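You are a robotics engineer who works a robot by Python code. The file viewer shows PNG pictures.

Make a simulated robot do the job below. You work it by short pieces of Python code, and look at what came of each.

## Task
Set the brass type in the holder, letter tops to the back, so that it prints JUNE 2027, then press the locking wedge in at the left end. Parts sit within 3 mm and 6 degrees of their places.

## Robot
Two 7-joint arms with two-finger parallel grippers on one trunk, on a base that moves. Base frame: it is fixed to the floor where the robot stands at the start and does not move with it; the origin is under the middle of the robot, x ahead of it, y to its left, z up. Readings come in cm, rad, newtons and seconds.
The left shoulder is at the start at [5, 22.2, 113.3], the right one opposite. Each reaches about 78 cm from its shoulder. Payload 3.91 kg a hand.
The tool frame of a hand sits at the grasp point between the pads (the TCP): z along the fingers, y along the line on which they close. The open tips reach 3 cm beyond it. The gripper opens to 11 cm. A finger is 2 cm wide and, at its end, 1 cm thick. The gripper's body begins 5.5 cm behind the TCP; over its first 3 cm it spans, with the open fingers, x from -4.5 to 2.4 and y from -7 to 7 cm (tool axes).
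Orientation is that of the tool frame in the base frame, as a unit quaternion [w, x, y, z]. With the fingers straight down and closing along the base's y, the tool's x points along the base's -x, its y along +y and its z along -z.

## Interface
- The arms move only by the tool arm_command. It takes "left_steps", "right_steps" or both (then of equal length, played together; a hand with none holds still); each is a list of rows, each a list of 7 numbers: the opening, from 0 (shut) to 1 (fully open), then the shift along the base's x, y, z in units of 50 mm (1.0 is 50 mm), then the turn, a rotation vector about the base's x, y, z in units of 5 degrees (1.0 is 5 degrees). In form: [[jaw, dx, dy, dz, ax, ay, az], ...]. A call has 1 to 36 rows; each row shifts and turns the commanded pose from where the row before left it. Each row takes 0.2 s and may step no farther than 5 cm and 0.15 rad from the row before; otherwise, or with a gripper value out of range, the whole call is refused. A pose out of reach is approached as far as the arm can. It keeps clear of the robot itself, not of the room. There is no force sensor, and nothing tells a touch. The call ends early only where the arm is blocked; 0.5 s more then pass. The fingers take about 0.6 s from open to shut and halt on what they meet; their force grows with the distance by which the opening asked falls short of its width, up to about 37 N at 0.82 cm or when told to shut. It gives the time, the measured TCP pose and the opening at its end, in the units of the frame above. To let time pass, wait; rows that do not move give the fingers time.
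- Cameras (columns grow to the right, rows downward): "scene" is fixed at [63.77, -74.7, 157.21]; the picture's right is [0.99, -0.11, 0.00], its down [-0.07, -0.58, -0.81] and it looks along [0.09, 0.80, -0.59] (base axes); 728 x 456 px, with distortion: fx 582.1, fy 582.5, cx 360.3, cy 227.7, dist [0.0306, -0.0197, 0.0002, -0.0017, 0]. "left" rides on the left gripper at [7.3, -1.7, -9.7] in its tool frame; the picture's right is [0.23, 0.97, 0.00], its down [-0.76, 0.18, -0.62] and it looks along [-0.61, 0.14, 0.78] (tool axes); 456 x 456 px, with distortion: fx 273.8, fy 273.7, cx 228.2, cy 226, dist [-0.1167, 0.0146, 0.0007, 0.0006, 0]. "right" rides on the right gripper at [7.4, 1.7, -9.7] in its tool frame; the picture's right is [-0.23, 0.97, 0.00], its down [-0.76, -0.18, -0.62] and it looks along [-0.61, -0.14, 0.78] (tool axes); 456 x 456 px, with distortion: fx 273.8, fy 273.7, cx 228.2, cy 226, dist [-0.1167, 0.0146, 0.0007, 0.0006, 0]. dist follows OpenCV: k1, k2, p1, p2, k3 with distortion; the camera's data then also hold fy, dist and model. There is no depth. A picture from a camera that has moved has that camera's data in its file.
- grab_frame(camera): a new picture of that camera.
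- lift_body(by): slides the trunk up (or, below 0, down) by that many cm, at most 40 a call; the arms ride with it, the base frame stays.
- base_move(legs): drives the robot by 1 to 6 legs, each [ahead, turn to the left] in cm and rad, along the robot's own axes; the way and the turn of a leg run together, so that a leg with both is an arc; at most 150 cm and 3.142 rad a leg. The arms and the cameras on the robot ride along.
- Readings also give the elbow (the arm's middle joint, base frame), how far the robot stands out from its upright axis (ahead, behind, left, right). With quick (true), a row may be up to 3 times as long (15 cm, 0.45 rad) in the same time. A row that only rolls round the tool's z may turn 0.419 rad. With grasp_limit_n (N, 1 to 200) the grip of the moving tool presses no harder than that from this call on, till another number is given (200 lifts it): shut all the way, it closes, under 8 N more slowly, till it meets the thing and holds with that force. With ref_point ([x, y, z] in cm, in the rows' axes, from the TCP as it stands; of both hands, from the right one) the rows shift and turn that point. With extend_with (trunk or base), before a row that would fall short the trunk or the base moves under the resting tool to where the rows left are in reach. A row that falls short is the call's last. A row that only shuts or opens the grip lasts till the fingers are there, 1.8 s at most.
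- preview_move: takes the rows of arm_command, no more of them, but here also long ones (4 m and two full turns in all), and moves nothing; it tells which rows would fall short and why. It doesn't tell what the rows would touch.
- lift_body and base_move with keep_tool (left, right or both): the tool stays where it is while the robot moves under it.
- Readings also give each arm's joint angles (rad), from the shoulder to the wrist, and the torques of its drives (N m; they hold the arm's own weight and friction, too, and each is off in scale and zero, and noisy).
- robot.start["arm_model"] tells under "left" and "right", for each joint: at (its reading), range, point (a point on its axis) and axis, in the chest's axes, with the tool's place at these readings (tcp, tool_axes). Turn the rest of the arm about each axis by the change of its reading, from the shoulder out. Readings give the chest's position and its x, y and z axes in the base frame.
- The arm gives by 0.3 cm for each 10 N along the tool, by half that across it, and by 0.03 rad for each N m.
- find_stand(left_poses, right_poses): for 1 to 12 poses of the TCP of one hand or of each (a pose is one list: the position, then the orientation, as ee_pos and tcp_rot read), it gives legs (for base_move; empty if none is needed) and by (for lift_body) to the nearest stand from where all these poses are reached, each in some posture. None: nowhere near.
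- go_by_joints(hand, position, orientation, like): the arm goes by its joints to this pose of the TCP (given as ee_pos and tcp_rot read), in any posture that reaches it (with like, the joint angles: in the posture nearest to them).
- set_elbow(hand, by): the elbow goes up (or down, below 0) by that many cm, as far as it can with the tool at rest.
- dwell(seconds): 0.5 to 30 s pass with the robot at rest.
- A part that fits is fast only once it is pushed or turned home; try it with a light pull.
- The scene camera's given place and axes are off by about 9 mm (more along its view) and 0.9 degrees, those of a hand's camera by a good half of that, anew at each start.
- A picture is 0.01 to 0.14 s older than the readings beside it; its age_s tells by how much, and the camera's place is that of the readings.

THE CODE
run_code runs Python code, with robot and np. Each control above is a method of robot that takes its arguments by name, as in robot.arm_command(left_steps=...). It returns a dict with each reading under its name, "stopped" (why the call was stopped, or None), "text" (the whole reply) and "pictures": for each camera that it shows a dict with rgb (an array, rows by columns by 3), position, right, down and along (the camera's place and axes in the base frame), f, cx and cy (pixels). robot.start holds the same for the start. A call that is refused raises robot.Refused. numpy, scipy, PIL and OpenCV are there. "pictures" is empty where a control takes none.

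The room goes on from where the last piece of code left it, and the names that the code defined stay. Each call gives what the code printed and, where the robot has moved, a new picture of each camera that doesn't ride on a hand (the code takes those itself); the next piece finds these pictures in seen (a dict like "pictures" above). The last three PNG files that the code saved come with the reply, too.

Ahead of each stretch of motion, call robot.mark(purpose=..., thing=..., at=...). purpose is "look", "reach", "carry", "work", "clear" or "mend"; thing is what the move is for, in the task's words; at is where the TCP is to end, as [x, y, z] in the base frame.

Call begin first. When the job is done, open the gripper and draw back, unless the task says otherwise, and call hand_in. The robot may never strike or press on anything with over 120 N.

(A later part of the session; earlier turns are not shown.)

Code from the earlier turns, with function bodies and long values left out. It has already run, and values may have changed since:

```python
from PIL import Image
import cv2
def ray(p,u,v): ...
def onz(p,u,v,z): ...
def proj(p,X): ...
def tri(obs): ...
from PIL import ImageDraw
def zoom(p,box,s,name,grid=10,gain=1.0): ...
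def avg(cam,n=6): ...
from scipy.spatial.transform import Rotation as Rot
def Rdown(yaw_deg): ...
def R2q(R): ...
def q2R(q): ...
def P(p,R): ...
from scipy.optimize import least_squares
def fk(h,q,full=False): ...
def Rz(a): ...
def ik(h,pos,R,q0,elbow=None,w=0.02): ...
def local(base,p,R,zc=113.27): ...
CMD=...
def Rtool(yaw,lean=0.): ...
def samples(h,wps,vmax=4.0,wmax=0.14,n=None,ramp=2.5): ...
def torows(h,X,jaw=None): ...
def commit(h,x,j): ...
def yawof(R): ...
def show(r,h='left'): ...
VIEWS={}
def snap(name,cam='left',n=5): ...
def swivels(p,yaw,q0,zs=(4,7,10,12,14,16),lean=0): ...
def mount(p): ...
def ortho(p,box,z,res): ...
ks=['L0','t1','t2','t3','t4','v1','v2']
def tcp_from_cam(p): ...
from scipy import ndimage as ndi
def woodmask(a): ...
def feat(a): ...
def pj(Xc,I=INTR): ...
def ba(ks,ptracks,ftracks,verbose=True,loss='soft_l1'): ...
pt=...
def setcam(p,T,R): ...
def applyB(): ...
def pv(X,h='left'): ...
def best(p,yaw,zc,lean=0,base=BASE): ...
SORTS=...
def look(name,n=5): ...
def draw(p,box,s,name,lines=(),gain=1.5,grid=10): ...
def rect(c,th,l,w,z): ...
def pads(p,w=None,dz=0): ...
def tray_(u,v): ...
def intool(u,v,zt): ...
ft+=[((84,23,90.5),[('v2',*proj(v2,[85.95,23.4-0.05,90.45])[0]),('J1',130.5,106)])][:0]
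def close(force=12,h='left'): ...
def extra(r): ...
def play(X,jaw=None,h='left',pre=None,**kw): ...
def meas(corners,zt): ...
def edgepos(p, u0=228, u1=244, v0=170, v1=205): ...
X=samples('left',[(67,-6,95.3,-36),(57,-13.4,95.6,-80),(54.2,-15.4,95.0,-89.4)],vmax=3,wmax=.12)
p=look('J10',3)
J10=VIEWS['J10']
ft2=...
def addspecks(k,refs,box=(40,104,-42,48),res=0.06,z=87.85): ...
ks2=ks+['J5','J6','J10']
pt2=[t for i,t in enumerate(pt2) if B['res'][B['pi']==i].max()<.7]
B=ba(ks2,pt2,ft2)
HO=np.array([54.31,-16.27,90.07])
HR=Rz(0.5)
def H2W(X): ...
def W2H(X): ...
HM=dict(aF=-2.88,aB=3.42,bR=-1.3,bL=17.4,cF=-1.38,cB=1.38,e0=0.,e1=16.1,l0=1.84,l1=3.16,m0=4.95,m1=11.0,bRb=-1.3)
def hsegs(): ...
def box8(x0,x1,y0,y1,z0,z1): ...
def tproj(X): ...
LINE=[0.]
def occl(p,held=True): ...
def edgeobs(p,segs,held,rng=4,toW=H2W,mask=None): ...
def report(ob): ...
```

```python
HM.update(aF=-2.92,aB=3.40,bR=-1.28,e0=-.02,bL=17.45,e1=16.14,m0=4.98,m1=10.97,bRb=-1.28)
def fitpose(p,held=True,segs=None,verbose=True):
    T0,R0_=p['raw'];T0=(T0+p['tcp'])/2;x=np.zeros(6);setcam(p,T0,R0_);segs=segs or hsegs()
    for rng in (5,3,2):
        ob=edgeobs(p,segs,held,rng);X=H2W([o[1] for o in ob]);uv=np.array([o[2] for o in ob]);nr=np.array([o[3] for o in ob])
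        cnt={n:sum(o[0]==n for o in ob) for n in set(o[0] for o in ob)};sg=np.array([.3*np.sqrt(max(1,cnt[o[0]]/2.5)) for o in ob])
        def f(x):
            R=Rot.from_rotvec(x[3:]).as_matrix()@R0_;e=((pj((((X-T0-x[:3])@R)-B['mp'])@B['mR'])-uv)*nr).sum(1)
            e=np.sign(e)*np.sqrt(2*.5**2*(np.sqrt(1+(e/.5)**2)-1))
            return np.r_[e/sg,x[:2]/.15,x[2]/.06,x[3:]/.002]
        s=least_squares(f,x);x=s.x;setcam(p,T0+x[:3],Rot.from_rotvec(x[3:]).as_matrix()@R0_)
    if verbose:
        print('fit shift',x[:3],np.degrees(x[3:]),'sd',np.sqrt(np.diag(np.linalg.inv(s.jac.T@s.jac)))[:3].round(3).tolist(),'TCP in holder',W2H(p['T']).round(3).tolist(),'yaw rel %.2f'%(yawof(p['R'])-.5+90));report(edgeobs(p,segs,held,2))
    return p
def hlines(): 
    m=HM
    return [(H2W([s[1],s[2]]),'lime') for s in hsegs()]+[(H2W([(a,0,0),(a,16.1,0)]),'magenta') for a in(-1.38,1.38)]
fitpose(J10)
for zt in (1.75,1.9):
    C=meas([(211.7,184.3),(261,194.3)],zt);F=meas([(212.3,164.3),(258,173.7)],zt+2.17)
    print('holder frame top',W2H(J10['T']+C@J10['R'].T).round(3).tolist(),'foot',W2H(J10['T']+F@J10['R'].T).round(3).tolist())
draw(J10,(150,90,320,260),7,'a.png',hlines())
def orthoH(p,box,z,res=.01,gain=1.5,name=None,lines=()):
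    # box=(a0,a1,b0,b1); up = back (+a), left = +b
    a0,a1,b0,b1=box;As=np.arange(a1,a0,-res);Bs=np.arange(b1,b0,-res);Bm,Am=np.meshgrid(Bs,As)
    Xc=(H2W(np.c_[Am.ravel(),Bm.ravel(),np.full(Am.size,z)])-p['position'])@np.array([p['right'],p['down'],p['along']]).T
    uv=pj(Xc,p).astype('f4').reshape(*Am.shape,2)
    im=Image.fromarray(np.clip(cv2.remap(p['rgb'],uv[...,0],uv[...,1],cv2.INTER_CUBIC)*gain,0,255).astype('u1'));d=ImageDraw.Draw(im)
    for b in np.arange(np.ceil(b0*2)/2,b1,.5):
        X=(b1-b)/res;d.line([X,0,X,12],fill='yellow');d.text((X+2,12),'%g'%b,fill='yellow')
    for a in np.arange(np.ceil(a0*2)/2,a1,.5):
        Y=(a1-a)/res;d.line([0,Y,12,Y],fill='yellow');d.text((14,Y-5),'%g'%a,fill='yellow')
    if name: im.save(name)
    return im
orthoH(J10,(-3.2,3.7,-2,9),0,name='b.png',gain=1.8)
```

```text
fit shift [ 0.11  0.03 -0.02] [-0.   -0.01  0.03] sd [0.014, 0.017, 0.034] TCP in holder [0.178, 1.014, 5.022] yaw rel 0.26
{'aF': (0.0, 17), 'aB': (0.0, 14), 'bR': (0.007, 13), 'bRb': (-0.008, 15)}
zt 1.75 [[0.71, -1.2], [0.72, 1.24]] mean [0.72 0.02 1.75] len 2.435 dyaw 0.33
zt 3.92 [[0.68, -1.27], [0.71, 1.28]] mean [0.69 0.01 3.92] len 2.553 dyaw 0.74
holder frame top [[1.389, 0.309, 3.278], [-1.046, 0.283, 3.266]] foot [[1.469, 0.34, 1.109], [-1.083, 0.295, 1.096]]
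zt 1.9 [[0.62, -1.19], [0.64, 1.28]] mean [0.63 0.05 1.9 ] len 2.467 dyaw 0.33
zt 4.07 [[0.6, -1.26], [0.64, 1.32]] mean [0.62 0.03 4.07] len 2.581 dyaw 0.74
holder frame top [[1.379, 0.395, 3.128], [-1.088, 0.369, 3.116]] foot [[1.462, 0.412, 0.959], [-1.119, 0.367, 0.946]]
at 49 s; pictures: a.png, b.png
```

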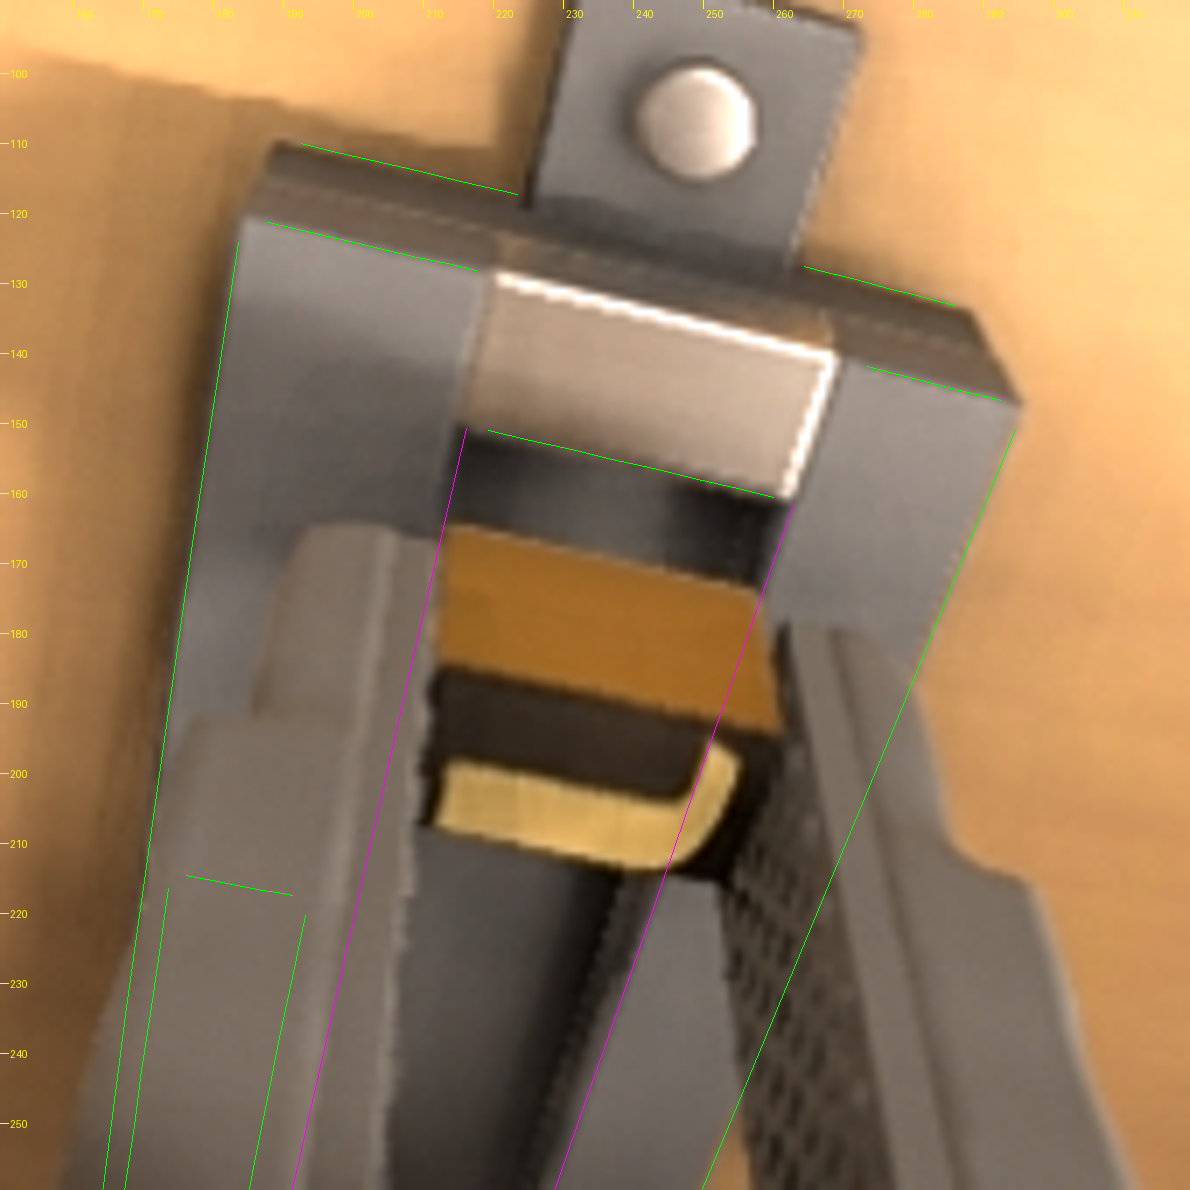

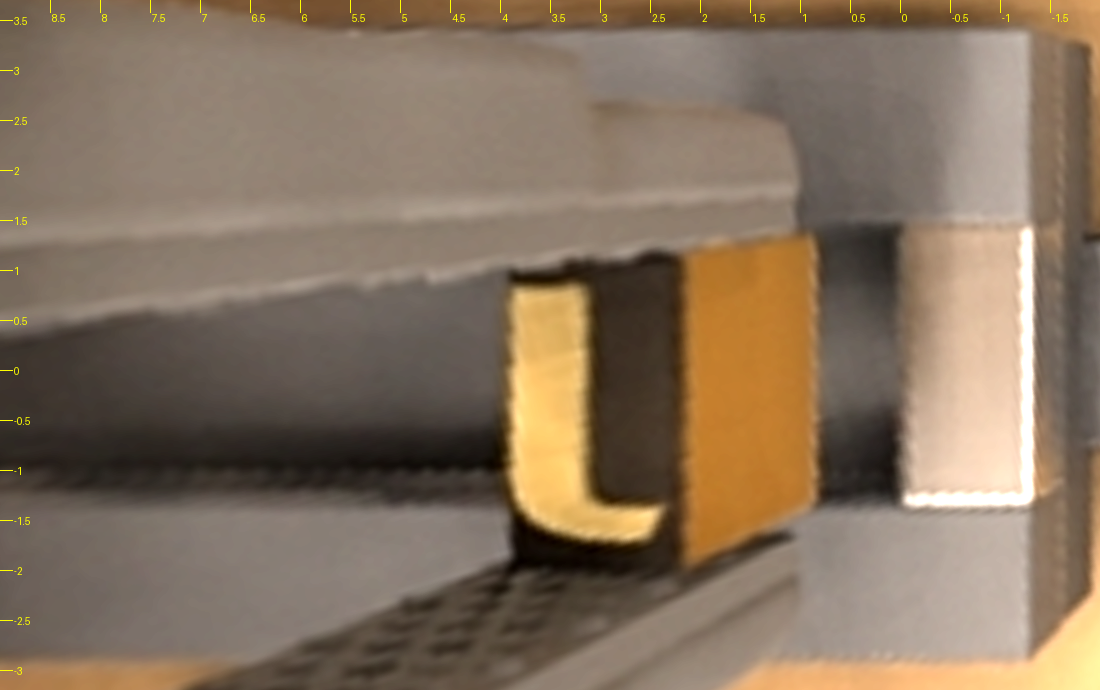

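```python
AC=0.05
def moveH(dlist,dyaw=0,**kw):
    c=CMD['left'];wps=[(*(c['p']+HR@np.array(d,float)),c['yaw']+dyaw) for d in dlist]
    k=dict(vmax=.7,ramp=1.5);k.update({a:kw.pop(a) for a in('vmax','ramp') if a in kw})
    return play(samples('left',wps,**k),**kw)
r=moveH([(-.14,-.1,-.7),(-.14,-.13,-1.7)],dyaw=-.4)
p=look('J11',3);fitpose(p);print(edgepos(p))
draw(p,(170,120,300,240),9,'a.png',hlines())
```

```text
!! left joints allow a turn about the tool's z of: [3.491, -2.443]
t 49.9 stopped None left tcp [54.13, -15.44, 93.37] cmd [ 54.06 -15.53  93.3 ] yaw -89.84 rot err [-0.16 -0.32 -0.04] w 2.44
   q [1.798, 0.267, -1.827, 1.894, -1.428, 1.323, 0.627] elbow [68.78, 8.71, 119.22] chest [24.91, 4.68, 113.29] tq [10.21, 0.42, 5.67, -0.06, 0.29, -0.39, -0.11]
cam-tcp [ 54.34 -15.41  93.43] yaw -89.81 tilt [-0.14 -0.43  0.  ]
fit shift [0.11 0.06 0.03] [-0.04 -0.02  0.04] sd [0.011, 0.015, 0.027] TCP in holder [0.04, 0.902, 3.359] yaw rel -0.27
{'aF': (0.0, 8), 'aB': (0.0, 9), 'bR': (0.013, 13), 'bRb': (-0.007, 15)}
(np.float64(188.75), np.float64(202.75))
at 50 s; pictures: scene, a.png
```

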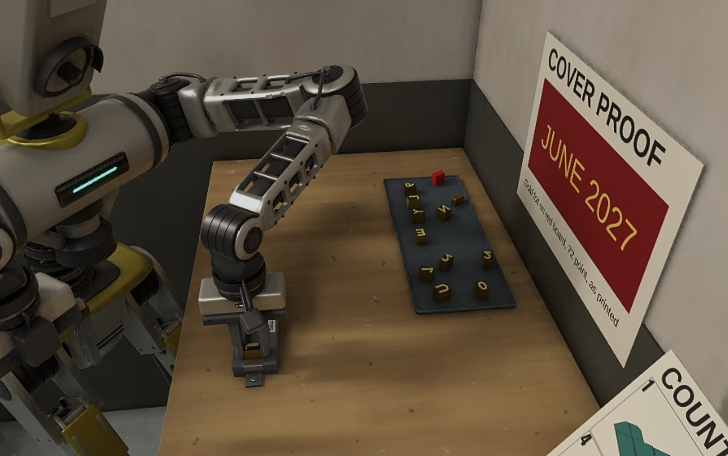

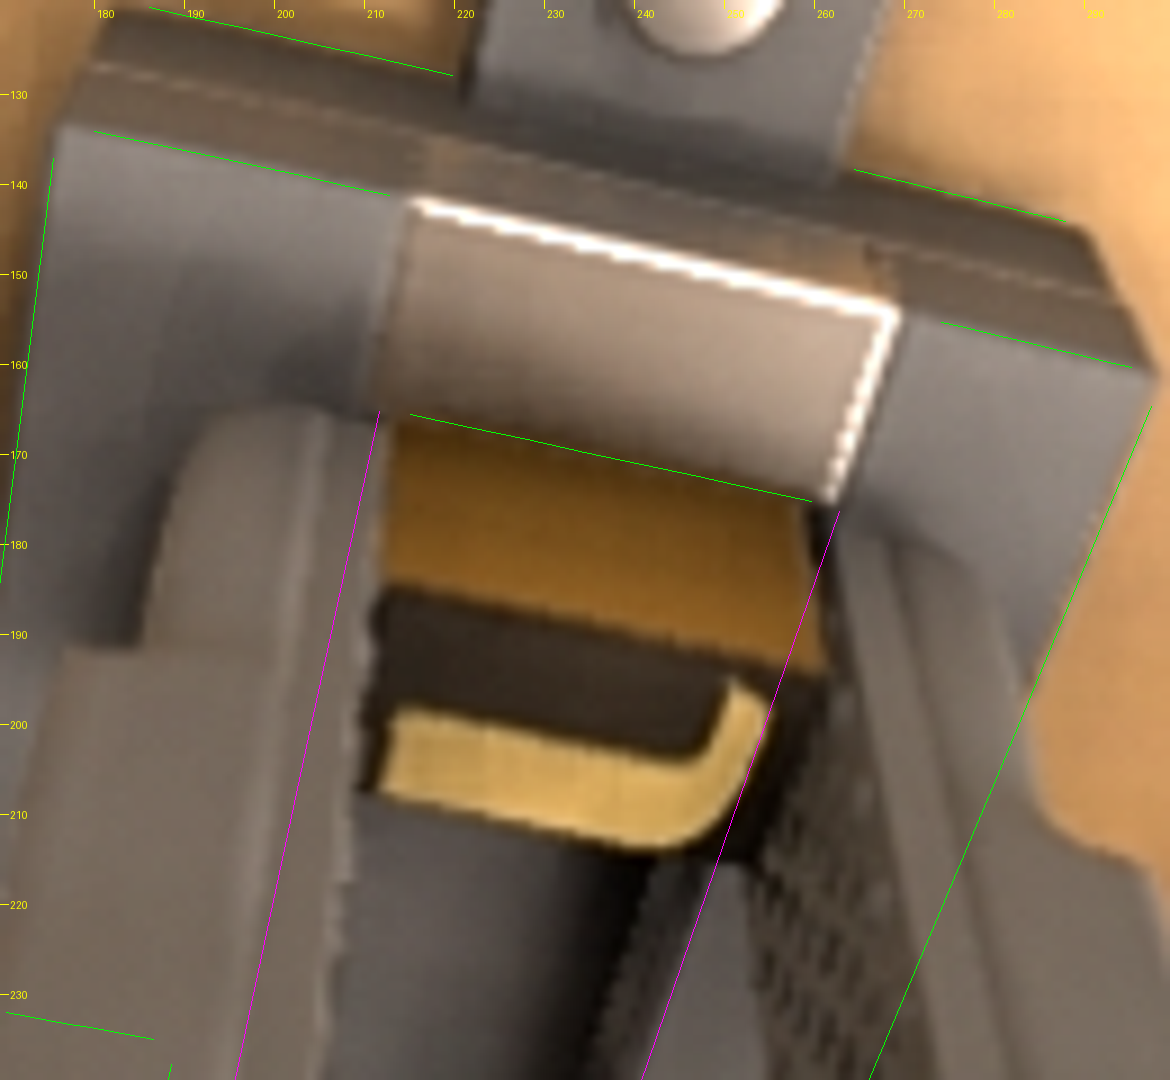

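```python
r=moveH([(0.0,-.2,-.22)],vmax=.3)
p=look('J12',2);fitpose(p);print(edgepos(p))
robot.mark(purpose='clear',thing='brass type J',at=[54.1,-15.7,93.1])
def opn(j=.33):
    r=robot.arm_command(left_steps=[[j,0,0,0,0,0,0]]);CMD['left']['jaw']=j;show(r);return r
opn()
p=look('J13',5);fitpose(p);print(edgepos(p))
draw(p,(170,120,300,240),9,'a.png',hlines())
orthoH(p,(-2.2,2.2,-1.5,4),1.1,res=.006,name='b.png',gain=1.8)
```

```text
!! left joints allow a turn about the tool's z of: [3.491, -2.443]
t 50.7 stopped None left tcp [54.21, -15.44, 93.24] cmd [ 54.06 -15.73  93.08] yaw -89.68 rot err [ 0.16 -0.32  0.12] w 2.44
   q [1.792, 0.264, -1.829, 1.887, -1.428, 1.323, 0.621] elbow [68.6, 8.57, 119.4] chest [24.89, 4.71, 113.29] tq [10.37, 0.71, 5.95, -1.07, -0.25, -0.6, -0.09]
cam-tcp [ 54.28 -15.35  93.24] yaw -89.60 tilt [ 0.16 -0.35 -0.  ]
fit shift [ 0.1  -0.04  0.02] [-0.06  0.   -0.02] sd [0.011, 0.015, 0.026] TCP in holder [0.044, 0.832, 3.187] yaw rel -0.11
{'aF': (0.007, 7), 'aB': (0.0, 9), 'bR': (0.013, 13), 'bRb': (-0.021, 15)}
(np.float64(188.75), np.float64(202.75))
t 51.3 stopped None left tcp [54.31, -15.53, 93.2] cmd [ 54.06 -15.73  93.08] yaw -89.68 rot err [ 0.16 -0.32  0.12] w 3.65
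   q [1.791, 0.26, -1.829, 1.883, -1.428, 1.323, 0.621] elbow [68.72, 8.1, 118.87] chest [24.89, 4.68, 113.28] tq [10.31, 2.05, 5.68, -0.59, -0.14, -0.1, -0.14]
cam-tcp [ 54.28 -15.58  93.25] yaw -89.79 tilt [ 0.05 -0.23 -0.  ]
fit shift [ 0.03 -0.02  0.07] [-0.02 -0.    0.09] sd [0.011, 0.015, 0.031] TCP in holder [0.024, 0.698, 3.223] yaw rel -0.20
{'aF': (-0.009, 15), 'aB': (-0.003, 8), 'bR': (0.013, 13), 'bRb': (-0.015, 15)}
(np.float64(188.75), np.float64(202.0))
at 51 s; pictures: scene, a.png, b.png
```

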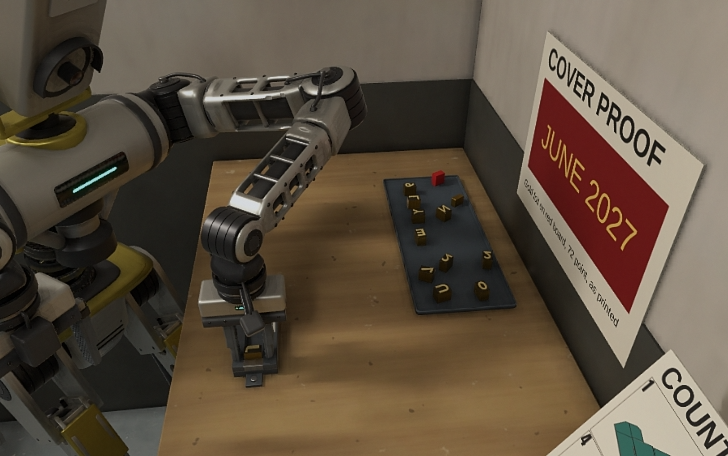

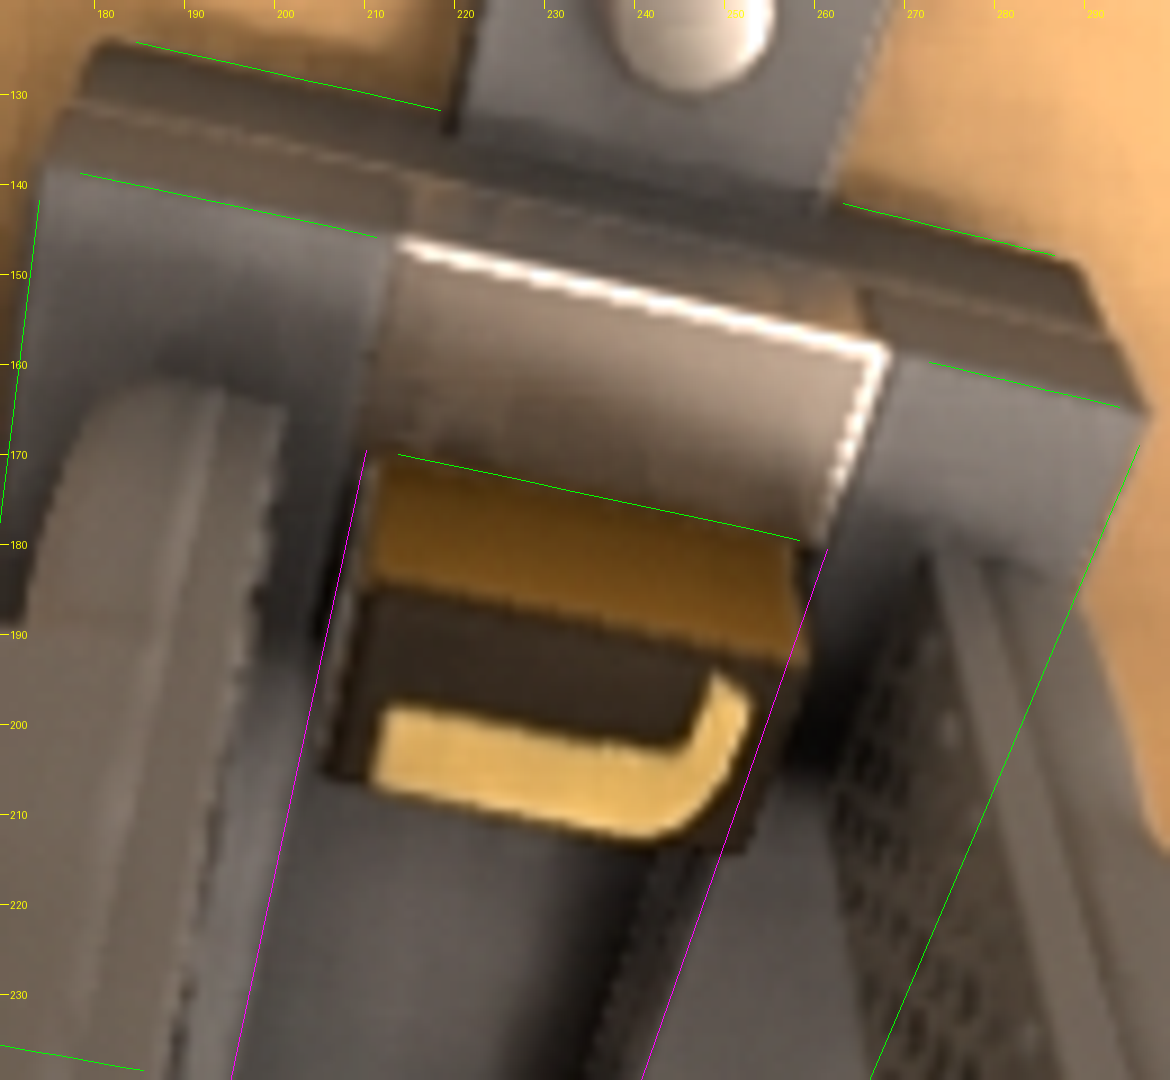

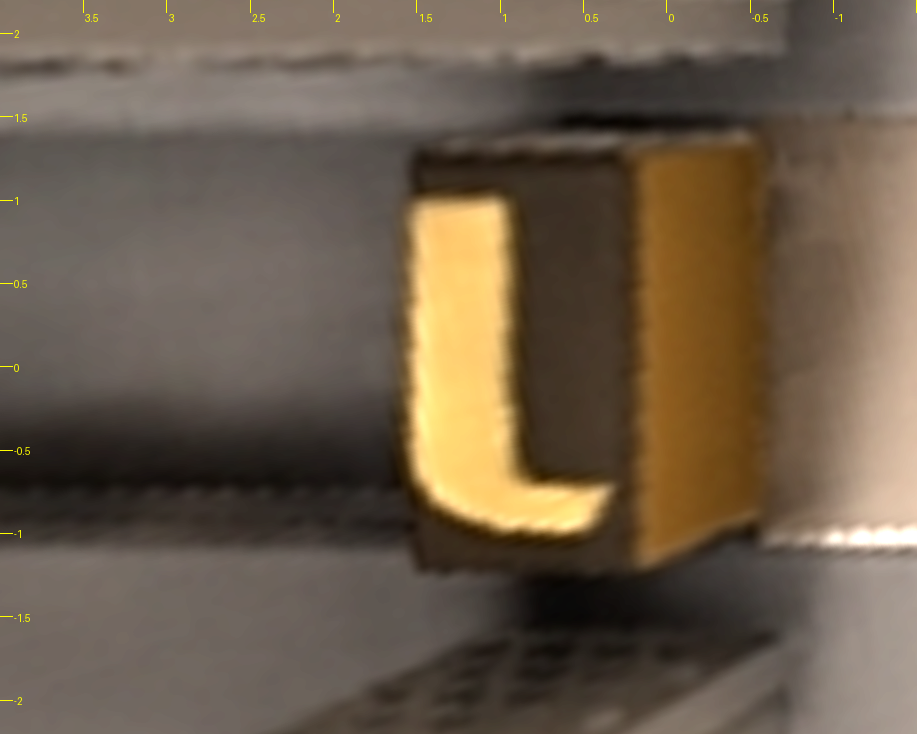

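```python
def sync(p=None):
    # refresh my copy of the commanded pose from the readings (nothing moves)
    pass
ZT=90.33
def sortsegs(w,h=2.17,L=2.54):
    return [('ntop',(w/2,-L/2+.2,0),(w/2,L/2-.2,0),(1,0,0)),('nfoot',(w/2,-L/2+.2,h),(w/2,L/2-.2,h),(1,0,0)),
            ('ftop',(-w/2,-L/2+.05,0),(-w/2,-L/2+.25,0),(-1,0,0)),('ftop',(-w/2,L/2-.25,0),(-w/2,L/2-.05,0),(-1,0,0)),
            ('ytop',(-w/2+.15,L/2,0),(w/2-.15,L/2,0),(0,1,0)),('yside',(w/2,L/2,.2),(w/2,L/2,h-.2),(0,1,0)),
            ('-yfar',(-w/2+.15,-L/2,0),(w/2-.15,-L/2,0),(0,-1,0)),('-yside',(w/2,-L/2,.2),(w/2,-L/2,h-.2),(0,-1,0))]
def sortT(x,zt):
    R=Rz(-x[2]);return lambda X:np.array(X,float)@R.T+[x[0],x[1],zt]
def fitsort(p,w,x0,zt,h=2.17,L=2.54,held=False,use=('ntop','nfoot','ytop','yside','-yside'),name='a.png',rngs=(5,3,2)):
    x=np.array(x0,float);segs=[s for s in sortsegs(w,h,L) if s[0] in use]
    mask=np.zeros((456,456),bool)
    for rng in rngs:
        S=sortT(x,zt);ob=edgeobs(p,segs,False,rng,toW=lambda X:p['T']+S(X)@p['R'].T,mask=mask)
        X=np.array([o[1] for o in ob]);uv=np.array([o[2] for o in ob]);nr=np.array([o[3] for o in ob])
        xi=x.copy()
        x=least_squares(lambda x:np.r_[((tproj(sortT(x,zt)(X))-uv)*nr).sum(1),(x-xi)*[.3,.3,.02]],x,loss='soft_l1',f_scale=.4).x
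    S=sortT(x,zt);W=lambda X:p['T']+S(X)@p['R'].T
    print('sort in tool x %.3f y %.3f dyaw %.2f zt %.2f near face %.3f'%(*x,zt,x[0]+w/2));report(edgeobs(p,sortsegs(w,h,L),False,2,toW=W,mask=mask))
    top=[(w/2,-L/2,0),(w/2,L/2,0),(-w/2,L/2,0),(-w/2,-L/2,0),(w/2,-L/2,0),(w/2,-L/2,h),(w/2,L/2,h),(w/2,L/2,0)]
    if name: draw(p,(175,125,295,235),8,name,[(W(top),'lime')]+pads(p),gain=2.0)
    return x
def guess(p,xy,th):
    T=(p['T']+p['tcp'])/2;v=p['R'].T@(np.array([*xy,ZT])-T);d=(th-90-yawof(p['R'])+90)%180-90
    return [v[0],v[1],d],v[2]
# widths from the survey views
for k,pts in [('v1',dict(U=[(189,205.5),(211,201.5)]))]: pass
robot.mark(purpose='reach',thing='brass type U',at=[84.95,-4.4,92.3])
c=CMD['left']['p']
X=samples('left',[(c[0]+.1,c[1],c[2]+2.6,-88),(62,-12,97,-35),(80,-5.5,96.8,75),(84.95,-4.5,94.8,100)])
print(len(X),pv(X))
r=play(X,jaw=.37)
p=look('U1');x0,zt=guess(p,*SORTS['U']);print(x0,zt)
x=fitsort(p,1.9,x0,zt)
zoom(p,(0,0,456,300),3,'b.png',grid=20,gain=1.3)
```

```text
27 every row is in reach
  !! left joints allow a turn about the tool's z of: [5.76, -0.175]
t 57.0 stopped None left tcp [85.11, -4.21, 94.89] cmd [84.95 -4.5  94.8 ] yaw 100.07 rot err [0.13 0.34 0.07] w 4.07
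   q [1.902, 0.642, -2.14, 1.255, -1.19, 1.326, 2.845] elbow [71.25, 19.69, 120.09] chest [24.9, 4.68, 113.26] tq [12.76, -1.13, 5.15, -1.98, 0.04, -0.04, -0.15]
cam-tcp [85.23 -4.33 95.  ] yaw 100.08 tilt [-0.    0.35  0.  ]
[np.float64(0.006043994938882343), np.float64(-0.19576769551481857), np.float64(-0.08085877270386277)] 4.617536547308255
sort in tool x -0.057 y -0.398 dyaw -8.78 zt 4.62 near face 0.893
{'ntop': (-0.106, 1), 'ftop': (-0.052, 3), 'ytop': (0.008, 5), 'yside': (0.027, 5), '-yfar': (-0.049, 2), '-yside': (0.018, 2)}
at 57 s; pictures: scene, a.png, b.png
```

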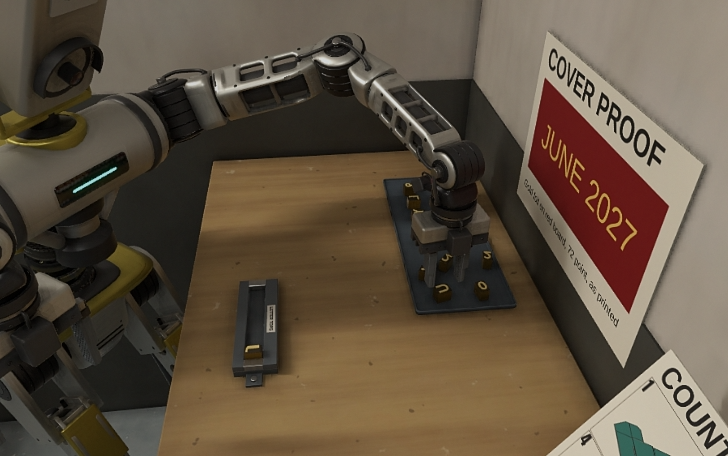

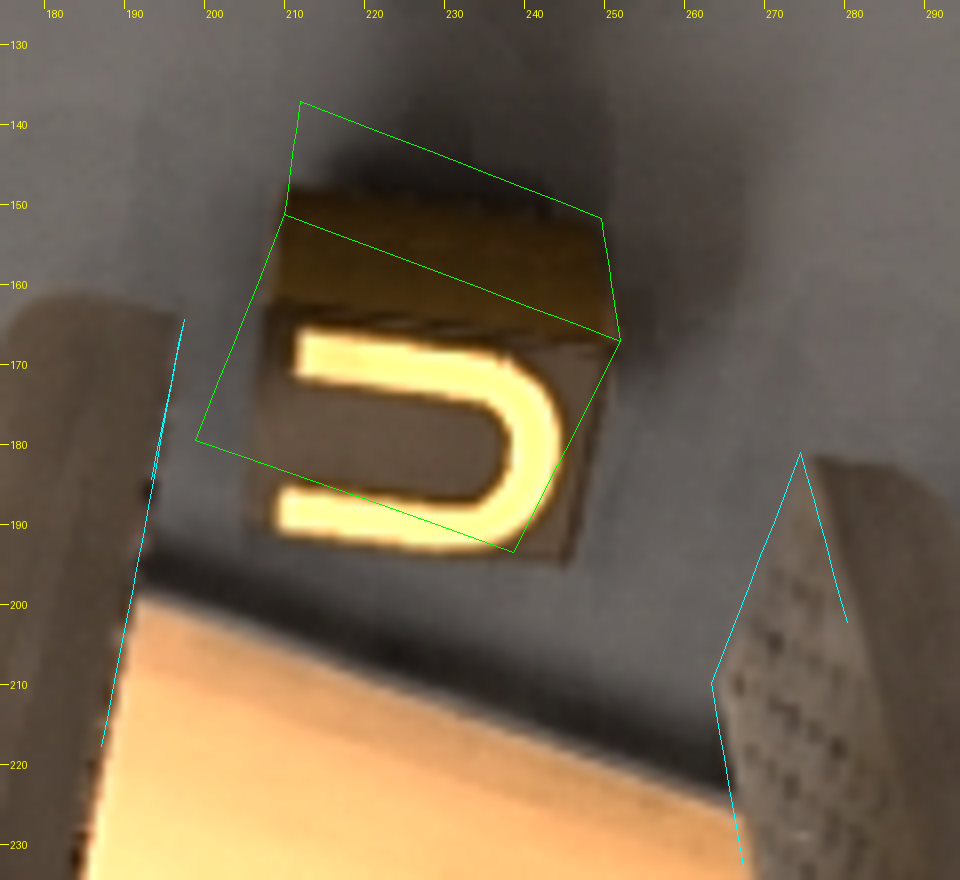

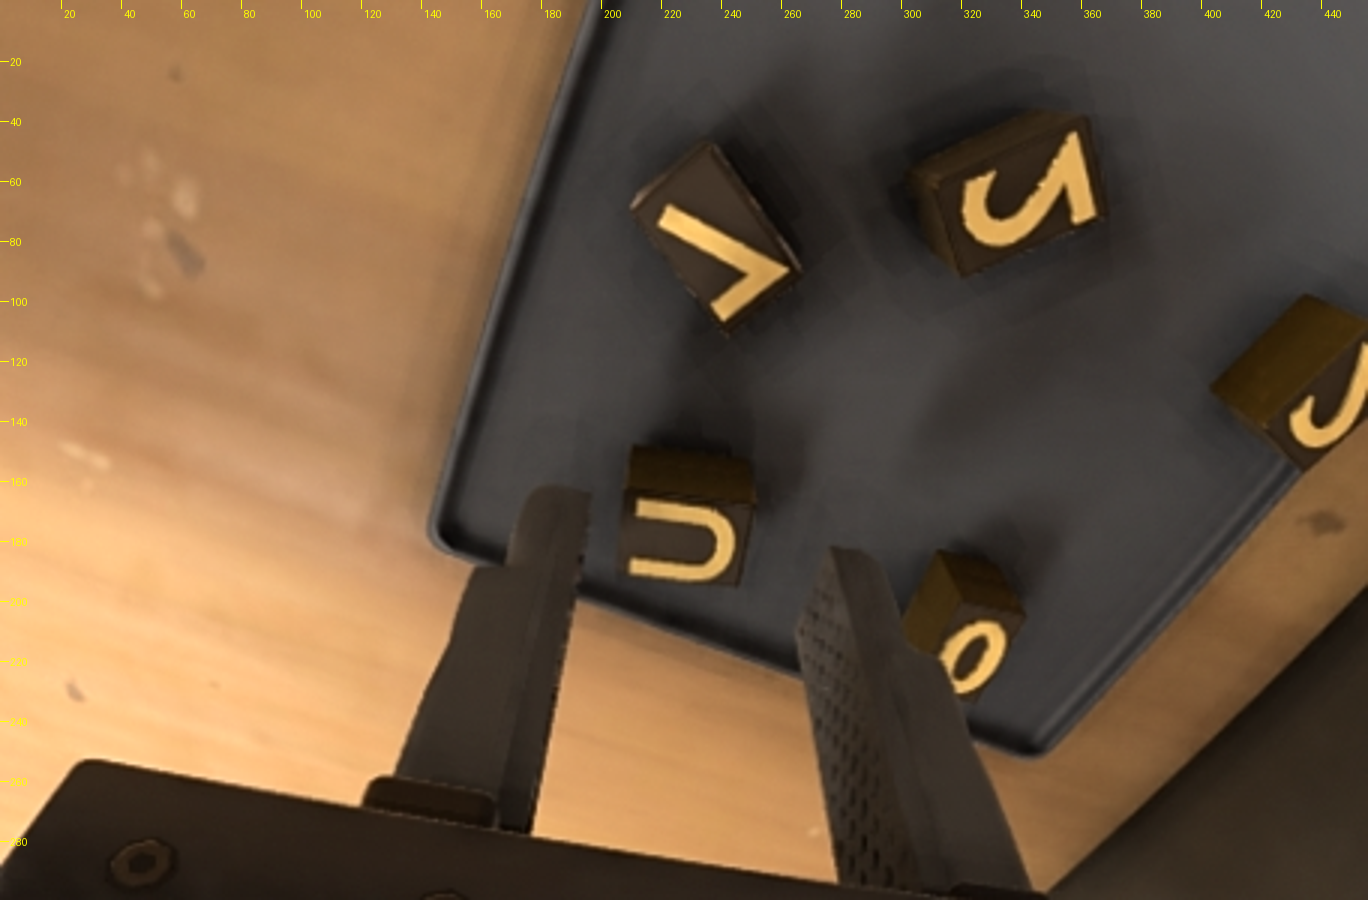

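```python
def fitc(p,obs,zt,w=None,h=2.17,L=2.54,name='a.png',box=(175,125,295,235)):
    # obs: corner name -> pixel; n/f = near/far, t/b = top/bottom, m/p = tool -y/+y
    def pts(w): return {a+b+c:(sa*w/2,sc*L/2,zb) for a,sa in(('n',1),('f',-1)) for b,zb in(('t',0),('b',h)) for c,sc in(('m',-1),('p',1))}
    def f(x):
        Pn=pts(w or x[3]);return np.r_[(tproj(sortT(x,zt)([Pn[k] for k in obs]))-np.array(list(obs.values()))).ravel(),(x[3]-1.6)*.01]
    s=least_squares(f,[0,0,0,1.6]);x=s.x;ww=w or x[3];S=sortT(x,zt);Pn=pts(ww)
    print('x %.3f y %.3f dyaw %.2f w %.2f zt %.2f near %.3f'%(x[0],x[1],x[2],ww,zt,x[0]+ww/2),'res',s.fun[:-1].round(1))
    if name: draw(p,box,8,name,[(p['T']+S([Pn[k] for k in 'ntm ntp ftp ftm ntm nbm nbp ntp'.split()])@p['R'].T,'lime')]+pads(p),gain=2)
    return np.r_[x[:3],ww,zt]
x=fitc(p,dict(ntm=(207.7,161.8),ntp=(251.5,167.3),ftp=(245.7,195),nbm=(210,147.5),nbp=(249.3,153)),zt)
U1=p
print(np.degrees(np.arctan2(*(intool(236,169,4.45)-intool(212,165.6,4.45))[:2])))
Image.fromarray(np.clip(ortho(U1,(80,97,-8,7),90.33,0.015)*1.9,0,255).astype('u1')).save('b.png')
```

```text
x -0.391 y -0.181 dyaw 5.09 w 1.84 zt 4.62 near 0.529 res [-0.3  0.2  0.3  0.7  0.2  0.  -0.4 -0.5  0.2 -0.5]
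4.510869126590661
at 57 s; pictures: a.png, b.png
```

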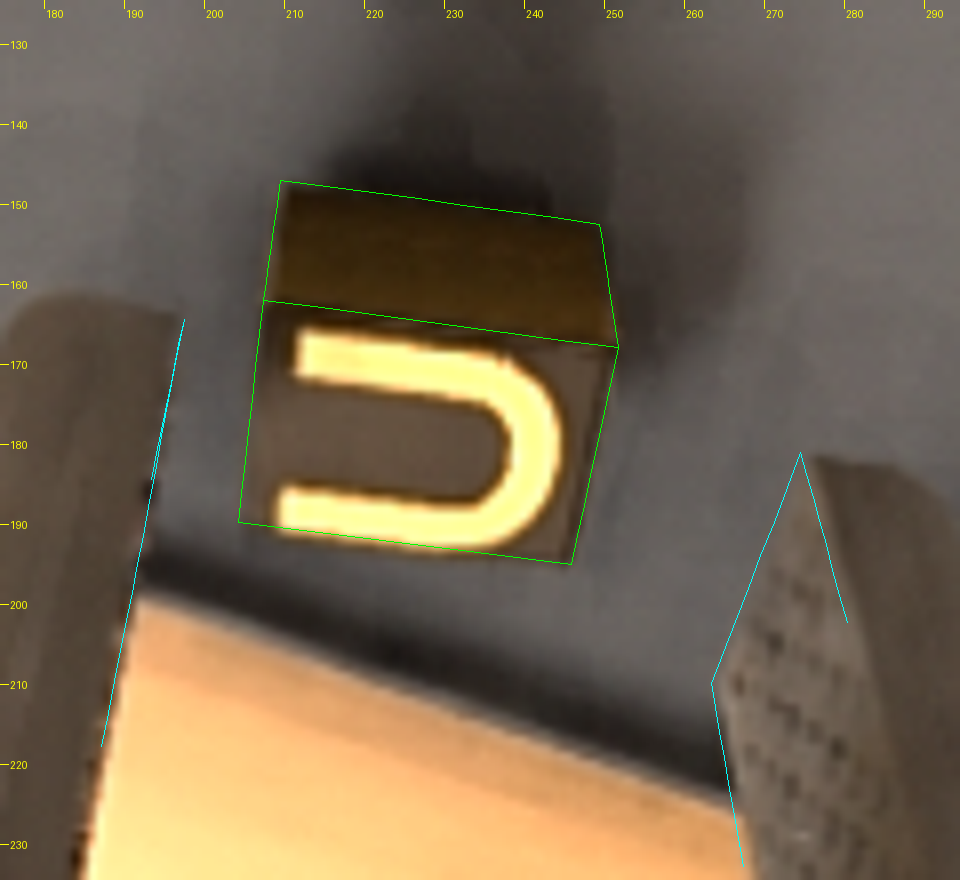

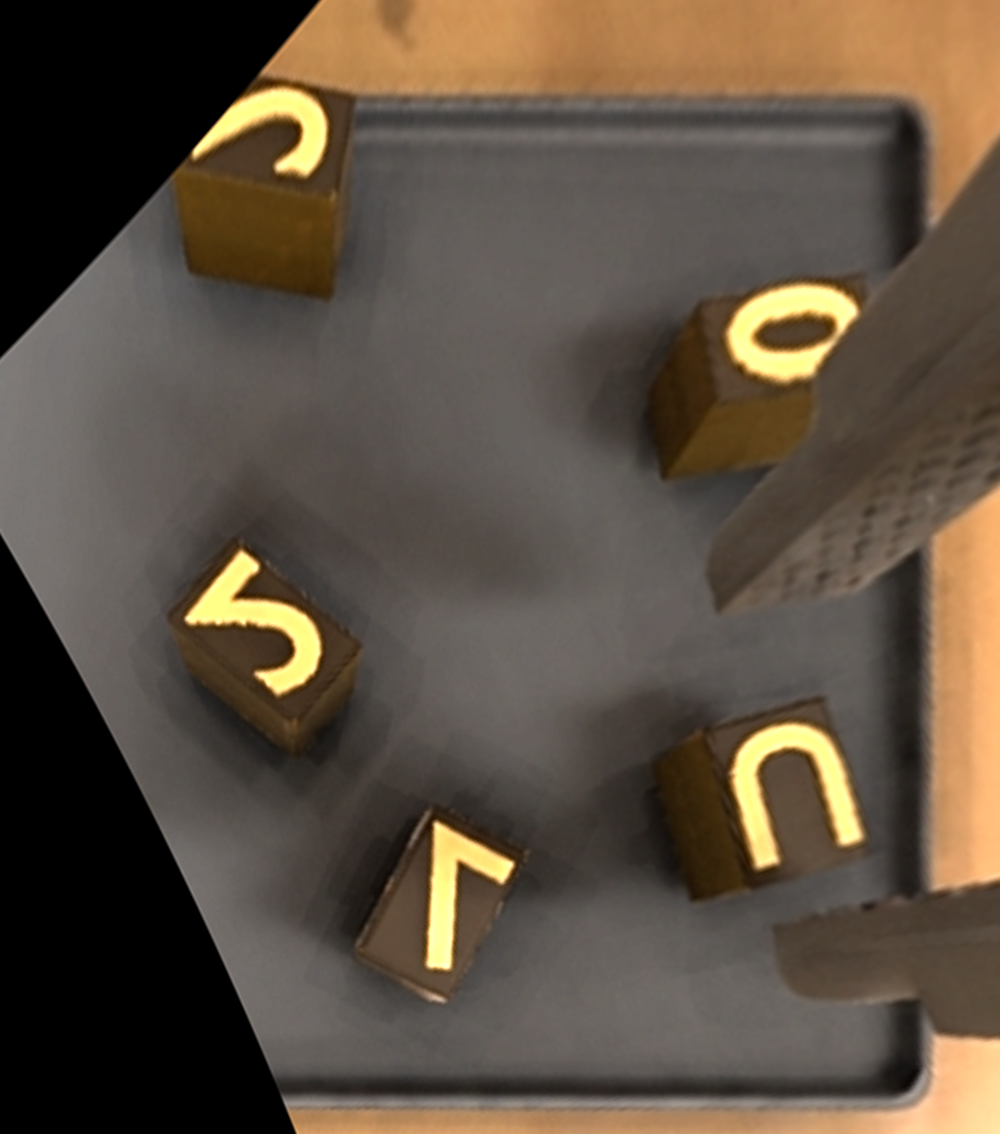

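```python
SORTS.update({'2A':((87.45,3.05),229),'7':((83.4,0.4),-28.7),'0':((91.75,-4.7),279),'2B':((94.85,3.15),261.5)})
def descend(x,near=1.1,ztg=1.92,force=30,name=None):
    c=CMD['left'];Rn=Rtool(c['yaw']+x[2]);d=c['R']@np.array([x[0],x[1],x[4]])-Rn@np.array([near-x[3]/2,0,ztg])
    g=c['p']+d;print('d',d)
    r=play(samples('left',[(g[0],g[1],c['p'][2]+d[2]*.5,c['yaw']+x[2]*.9),(*g,c['yaw']+x[2])],vmax=1.0,ramp=1.5))
    return r
x[2]=4.8
descend(x);close(30)
p=look('U2',3);print(edgepos(p,v0=165))
draw(p,(175,135,295,245),8,'a.png',pads(p),gain=2)
```

```text
d [-0.06 -0.59 -2.7 ]
  !! left joints allow a turn about the tool's z of: [5.934, -0.175]
t 58.4 stopped None left tcp [84.96, -4.99, 92.07] cmd [84.89 -5.09 92.1 ] yaw 104.70 rot err [ 0.12  0.34 -0.1 ] w 4.07
   q [1.848, 0.62, -2.152, 1.237, -1.201, 1.271, 2.932] elbow [70.9, 19.07, 119.01] chest [24.89, 4.68, 113.26] tq [13.44, -1.0, 5.15, -1.8, -0.11, -0.09, -0.09]
t 59.4 stopped None left tcp [84.96, -5.0, 92.08] cmd [84.89 -5.09 92.1 ] yaw 104.70 rot err [ 0.12  0.34 -0.1 ] w 2.46
   q [1.85, 0.62, -2.152, 1.237, -1.201, 1.271, 2.932] elbow [70.9, 19.07, 119.01] chest [24.89, 4.68, 113.25] tq [13.7, -0.29, 4.96, -1.48, -0.03, 0.02, -0.11]
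cam-tcp [85.14 -4.9  92.17] yaw 104.67 tilt [0.13 0.35 0.  ]
(np.float64(190.75), np.float64(183.75))
at 59 s; pictures: scene, a.png
```

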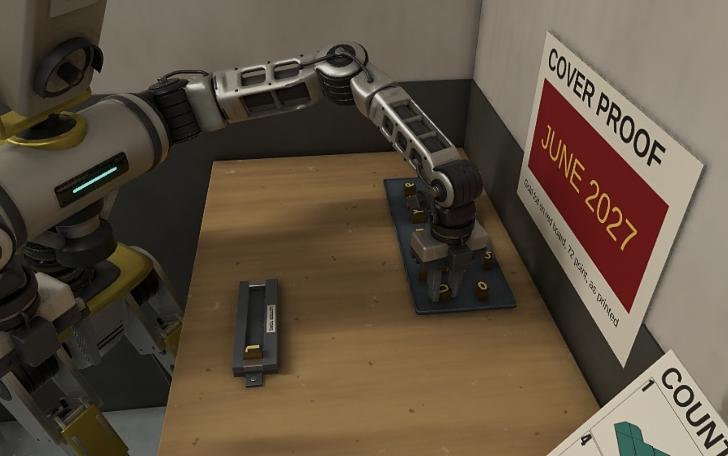

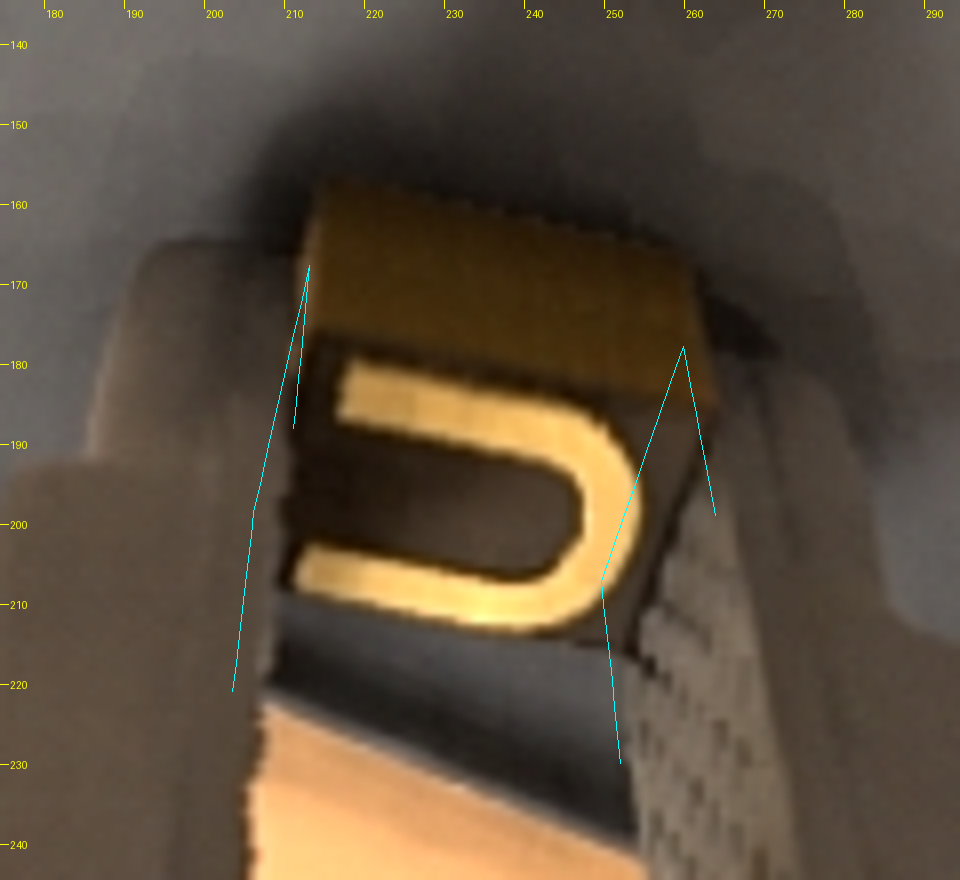

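```python
xU=fitc(p,dict(ntm=(212.7,175),ntp=(264.3,185.3),ftp=(253,216),nbm=(214.7,156),nbp=(260.7,166)),1.85,name=None)
OFF=np.array([.28,.16,.13]);LINE[0]=1.5
def tohold(b,z,yaw=-89.6): return (*(H2W([AC,b,z])-OFF),yaw)
robot.mark(purpose='carry',thing='brass type U',at=[54.3,-13.6,93.2])
c=CMD['left']['p']
X=samples('left',[(c[0]-.3,c[1],c[2]+2.6,100),(79,-6,95.6,60),(60,-11,96.0,-65),tohold(3.1,5.6)],vmax=3.5,wmax=.135)
print(len(X),pv(X))
r=play(X)
p=look('U3',3);fitpose(p);print(edgepos(p,v0=165))
draw(p,(160,90,310,230),8,'a.png',hlines())
```

```text
x 0.226 y 0.019 dyaw 0.09 w 1.86 zt 1.85 near 1.155 res [-0.2 -0.1  0.2  0.6  0.5  0.2 -0.2 -0.4 -0.4 -0.3]
28 every row is in reach
  !! left joints allow a turn about the tool's z of: [3.665, -3.142]
t 65.3 stopped None left tcp [54.08, -13.28, 95.74] cmd [ 54.05 -13.33  95.54] yaw -89.35 rot err [0.   0.   0.25] w 2.46
   q [1.854, 0.332, -1.808, 1.977, -1.375, 1.34, 0.642] elbow [69.06, 10.39, 121.04] chest [24.98, 4.72, 113.37] tq [10.39, 2.37, 5.64, -1.04, 0.02, -0.14, -0.16]
cam-tcp [ 54.21 -13.26  95.83] yaw -89.41 tilt [0.21 0.03 0.  ]
fit shift [ 0.06 -0.03 -0.06] [ 0.04 -0.02  0.08] sd [0.015, 0.015, 0.035] TCP in holder [-0.075, 2.973, 5.651] yaw rel 0.17
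{'aF': (0.0, 35), 'aB': (0.007, 26), 'bR': (0.0, 13), 'bRb': (0.003, 14)}
(np.float64(179.5), np.float64(183.0))
at 65 s; pictures: scene, a.png
```

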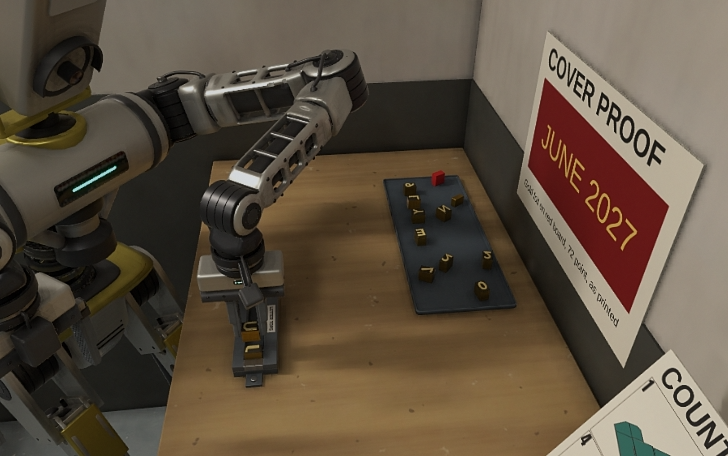

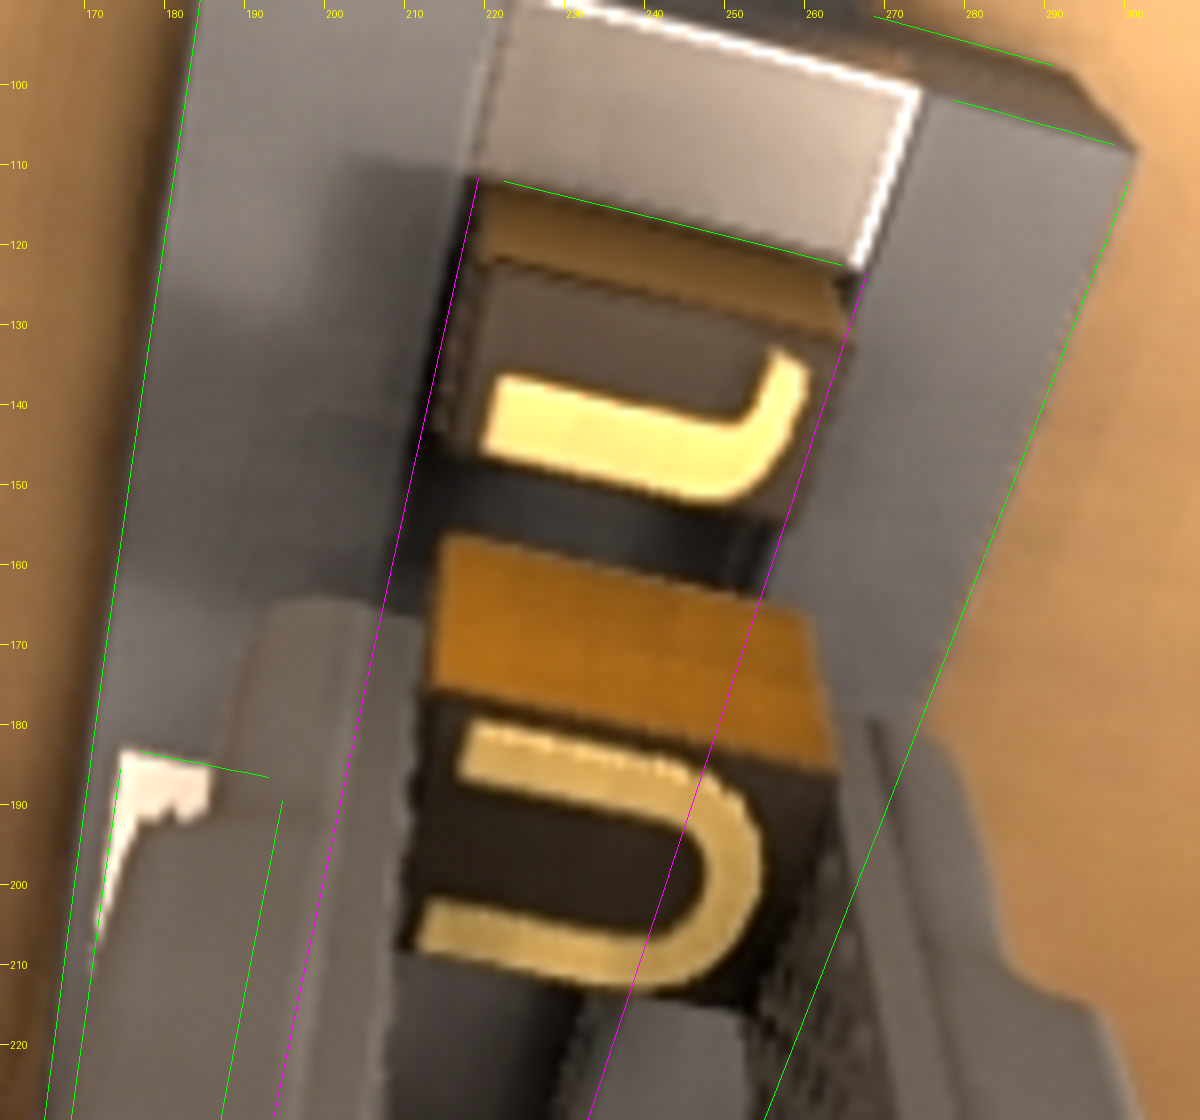

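```python
J13=VIEWS['J13'];U3=VIEWS['U3']
for n,a,b in [('glyph',(212.3,197.8),(222,136)),('ntp',(259.5,193.3),(266.3,132)),('ftp',(252.3,214.3),(259,155.3)),('glyph2',(210.5,206.8),(219.7,146))]:
    X_,e=tri([(J13,*a),(U3,*b)]);print(n,W2H(X_),e,[W2H(onz(U3,*b,HO[2]+z))[:2] for z in(1.1,1.2)])
xU=fitc(U3,dict(ntm=(212.8,175),ntp=(264.3,185.8),ftp=(253,216),nbm=(214.7,155.8),nbp=(260.5,166)),1.85,name=None)
def heldH(p,x,h=2.17):
    S=sortT(x,x[4]);w=x[3];Q=W2H(p['T']+S([(w/2,-1.27,h),(w/2,1.27,h),(w/2,0,0),(-w/2,0,0)])@p['R'].T)
    print('foot near corners',Q[:2].round(3).tolist(),'centre a %.3f'%Q[:2,0].mean(),'top near/far b',Q[2:,1].round(3),'tips z %.2f'%(W2H(p['T'])[2]-3));return Q
Q=heldH(U3,xU)
```

```text
glyph [1.03 0.8  1.36] [0.01312307119834959, 0.013123071198327955] [array([1.  , 0.89]), array([1.01, 0.86])]
ntp [-1.18  0.08  1.22] [0.0045180947282254915, 0.00451809472822443] [array([-1.2 ,  0.12]), array([-1.18,  0.09])]
ftp [-1.22  1.47  1.13] [0.003824275859981016, 0.0038242758599876508] [array([-1.22,  1.48]), array([-1.2 ,  1.44])]
glyph2 [1.02 1.38 1.31] [0.006803176854656134, 0.00680317685465008] [array([0.99, 1.47]), array([1.  , 1.43])]
x 0.228 y 0.016 dyaw -0.24 w 1.84 zt 1.85 near 1.150 res [-0.2 -0.1  0.2  0.4  0.3  0.1 -0.2 -0.3 -0.2 -0.1]
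foot near corners [[1.178, 1.839, 1.626], [-1.362, 1.842, 1.627]] centre a -0.092 top near/far b [1.83 3.67] tips z 2.65
at 65 s; pictures: none, as the robot has not moved
```

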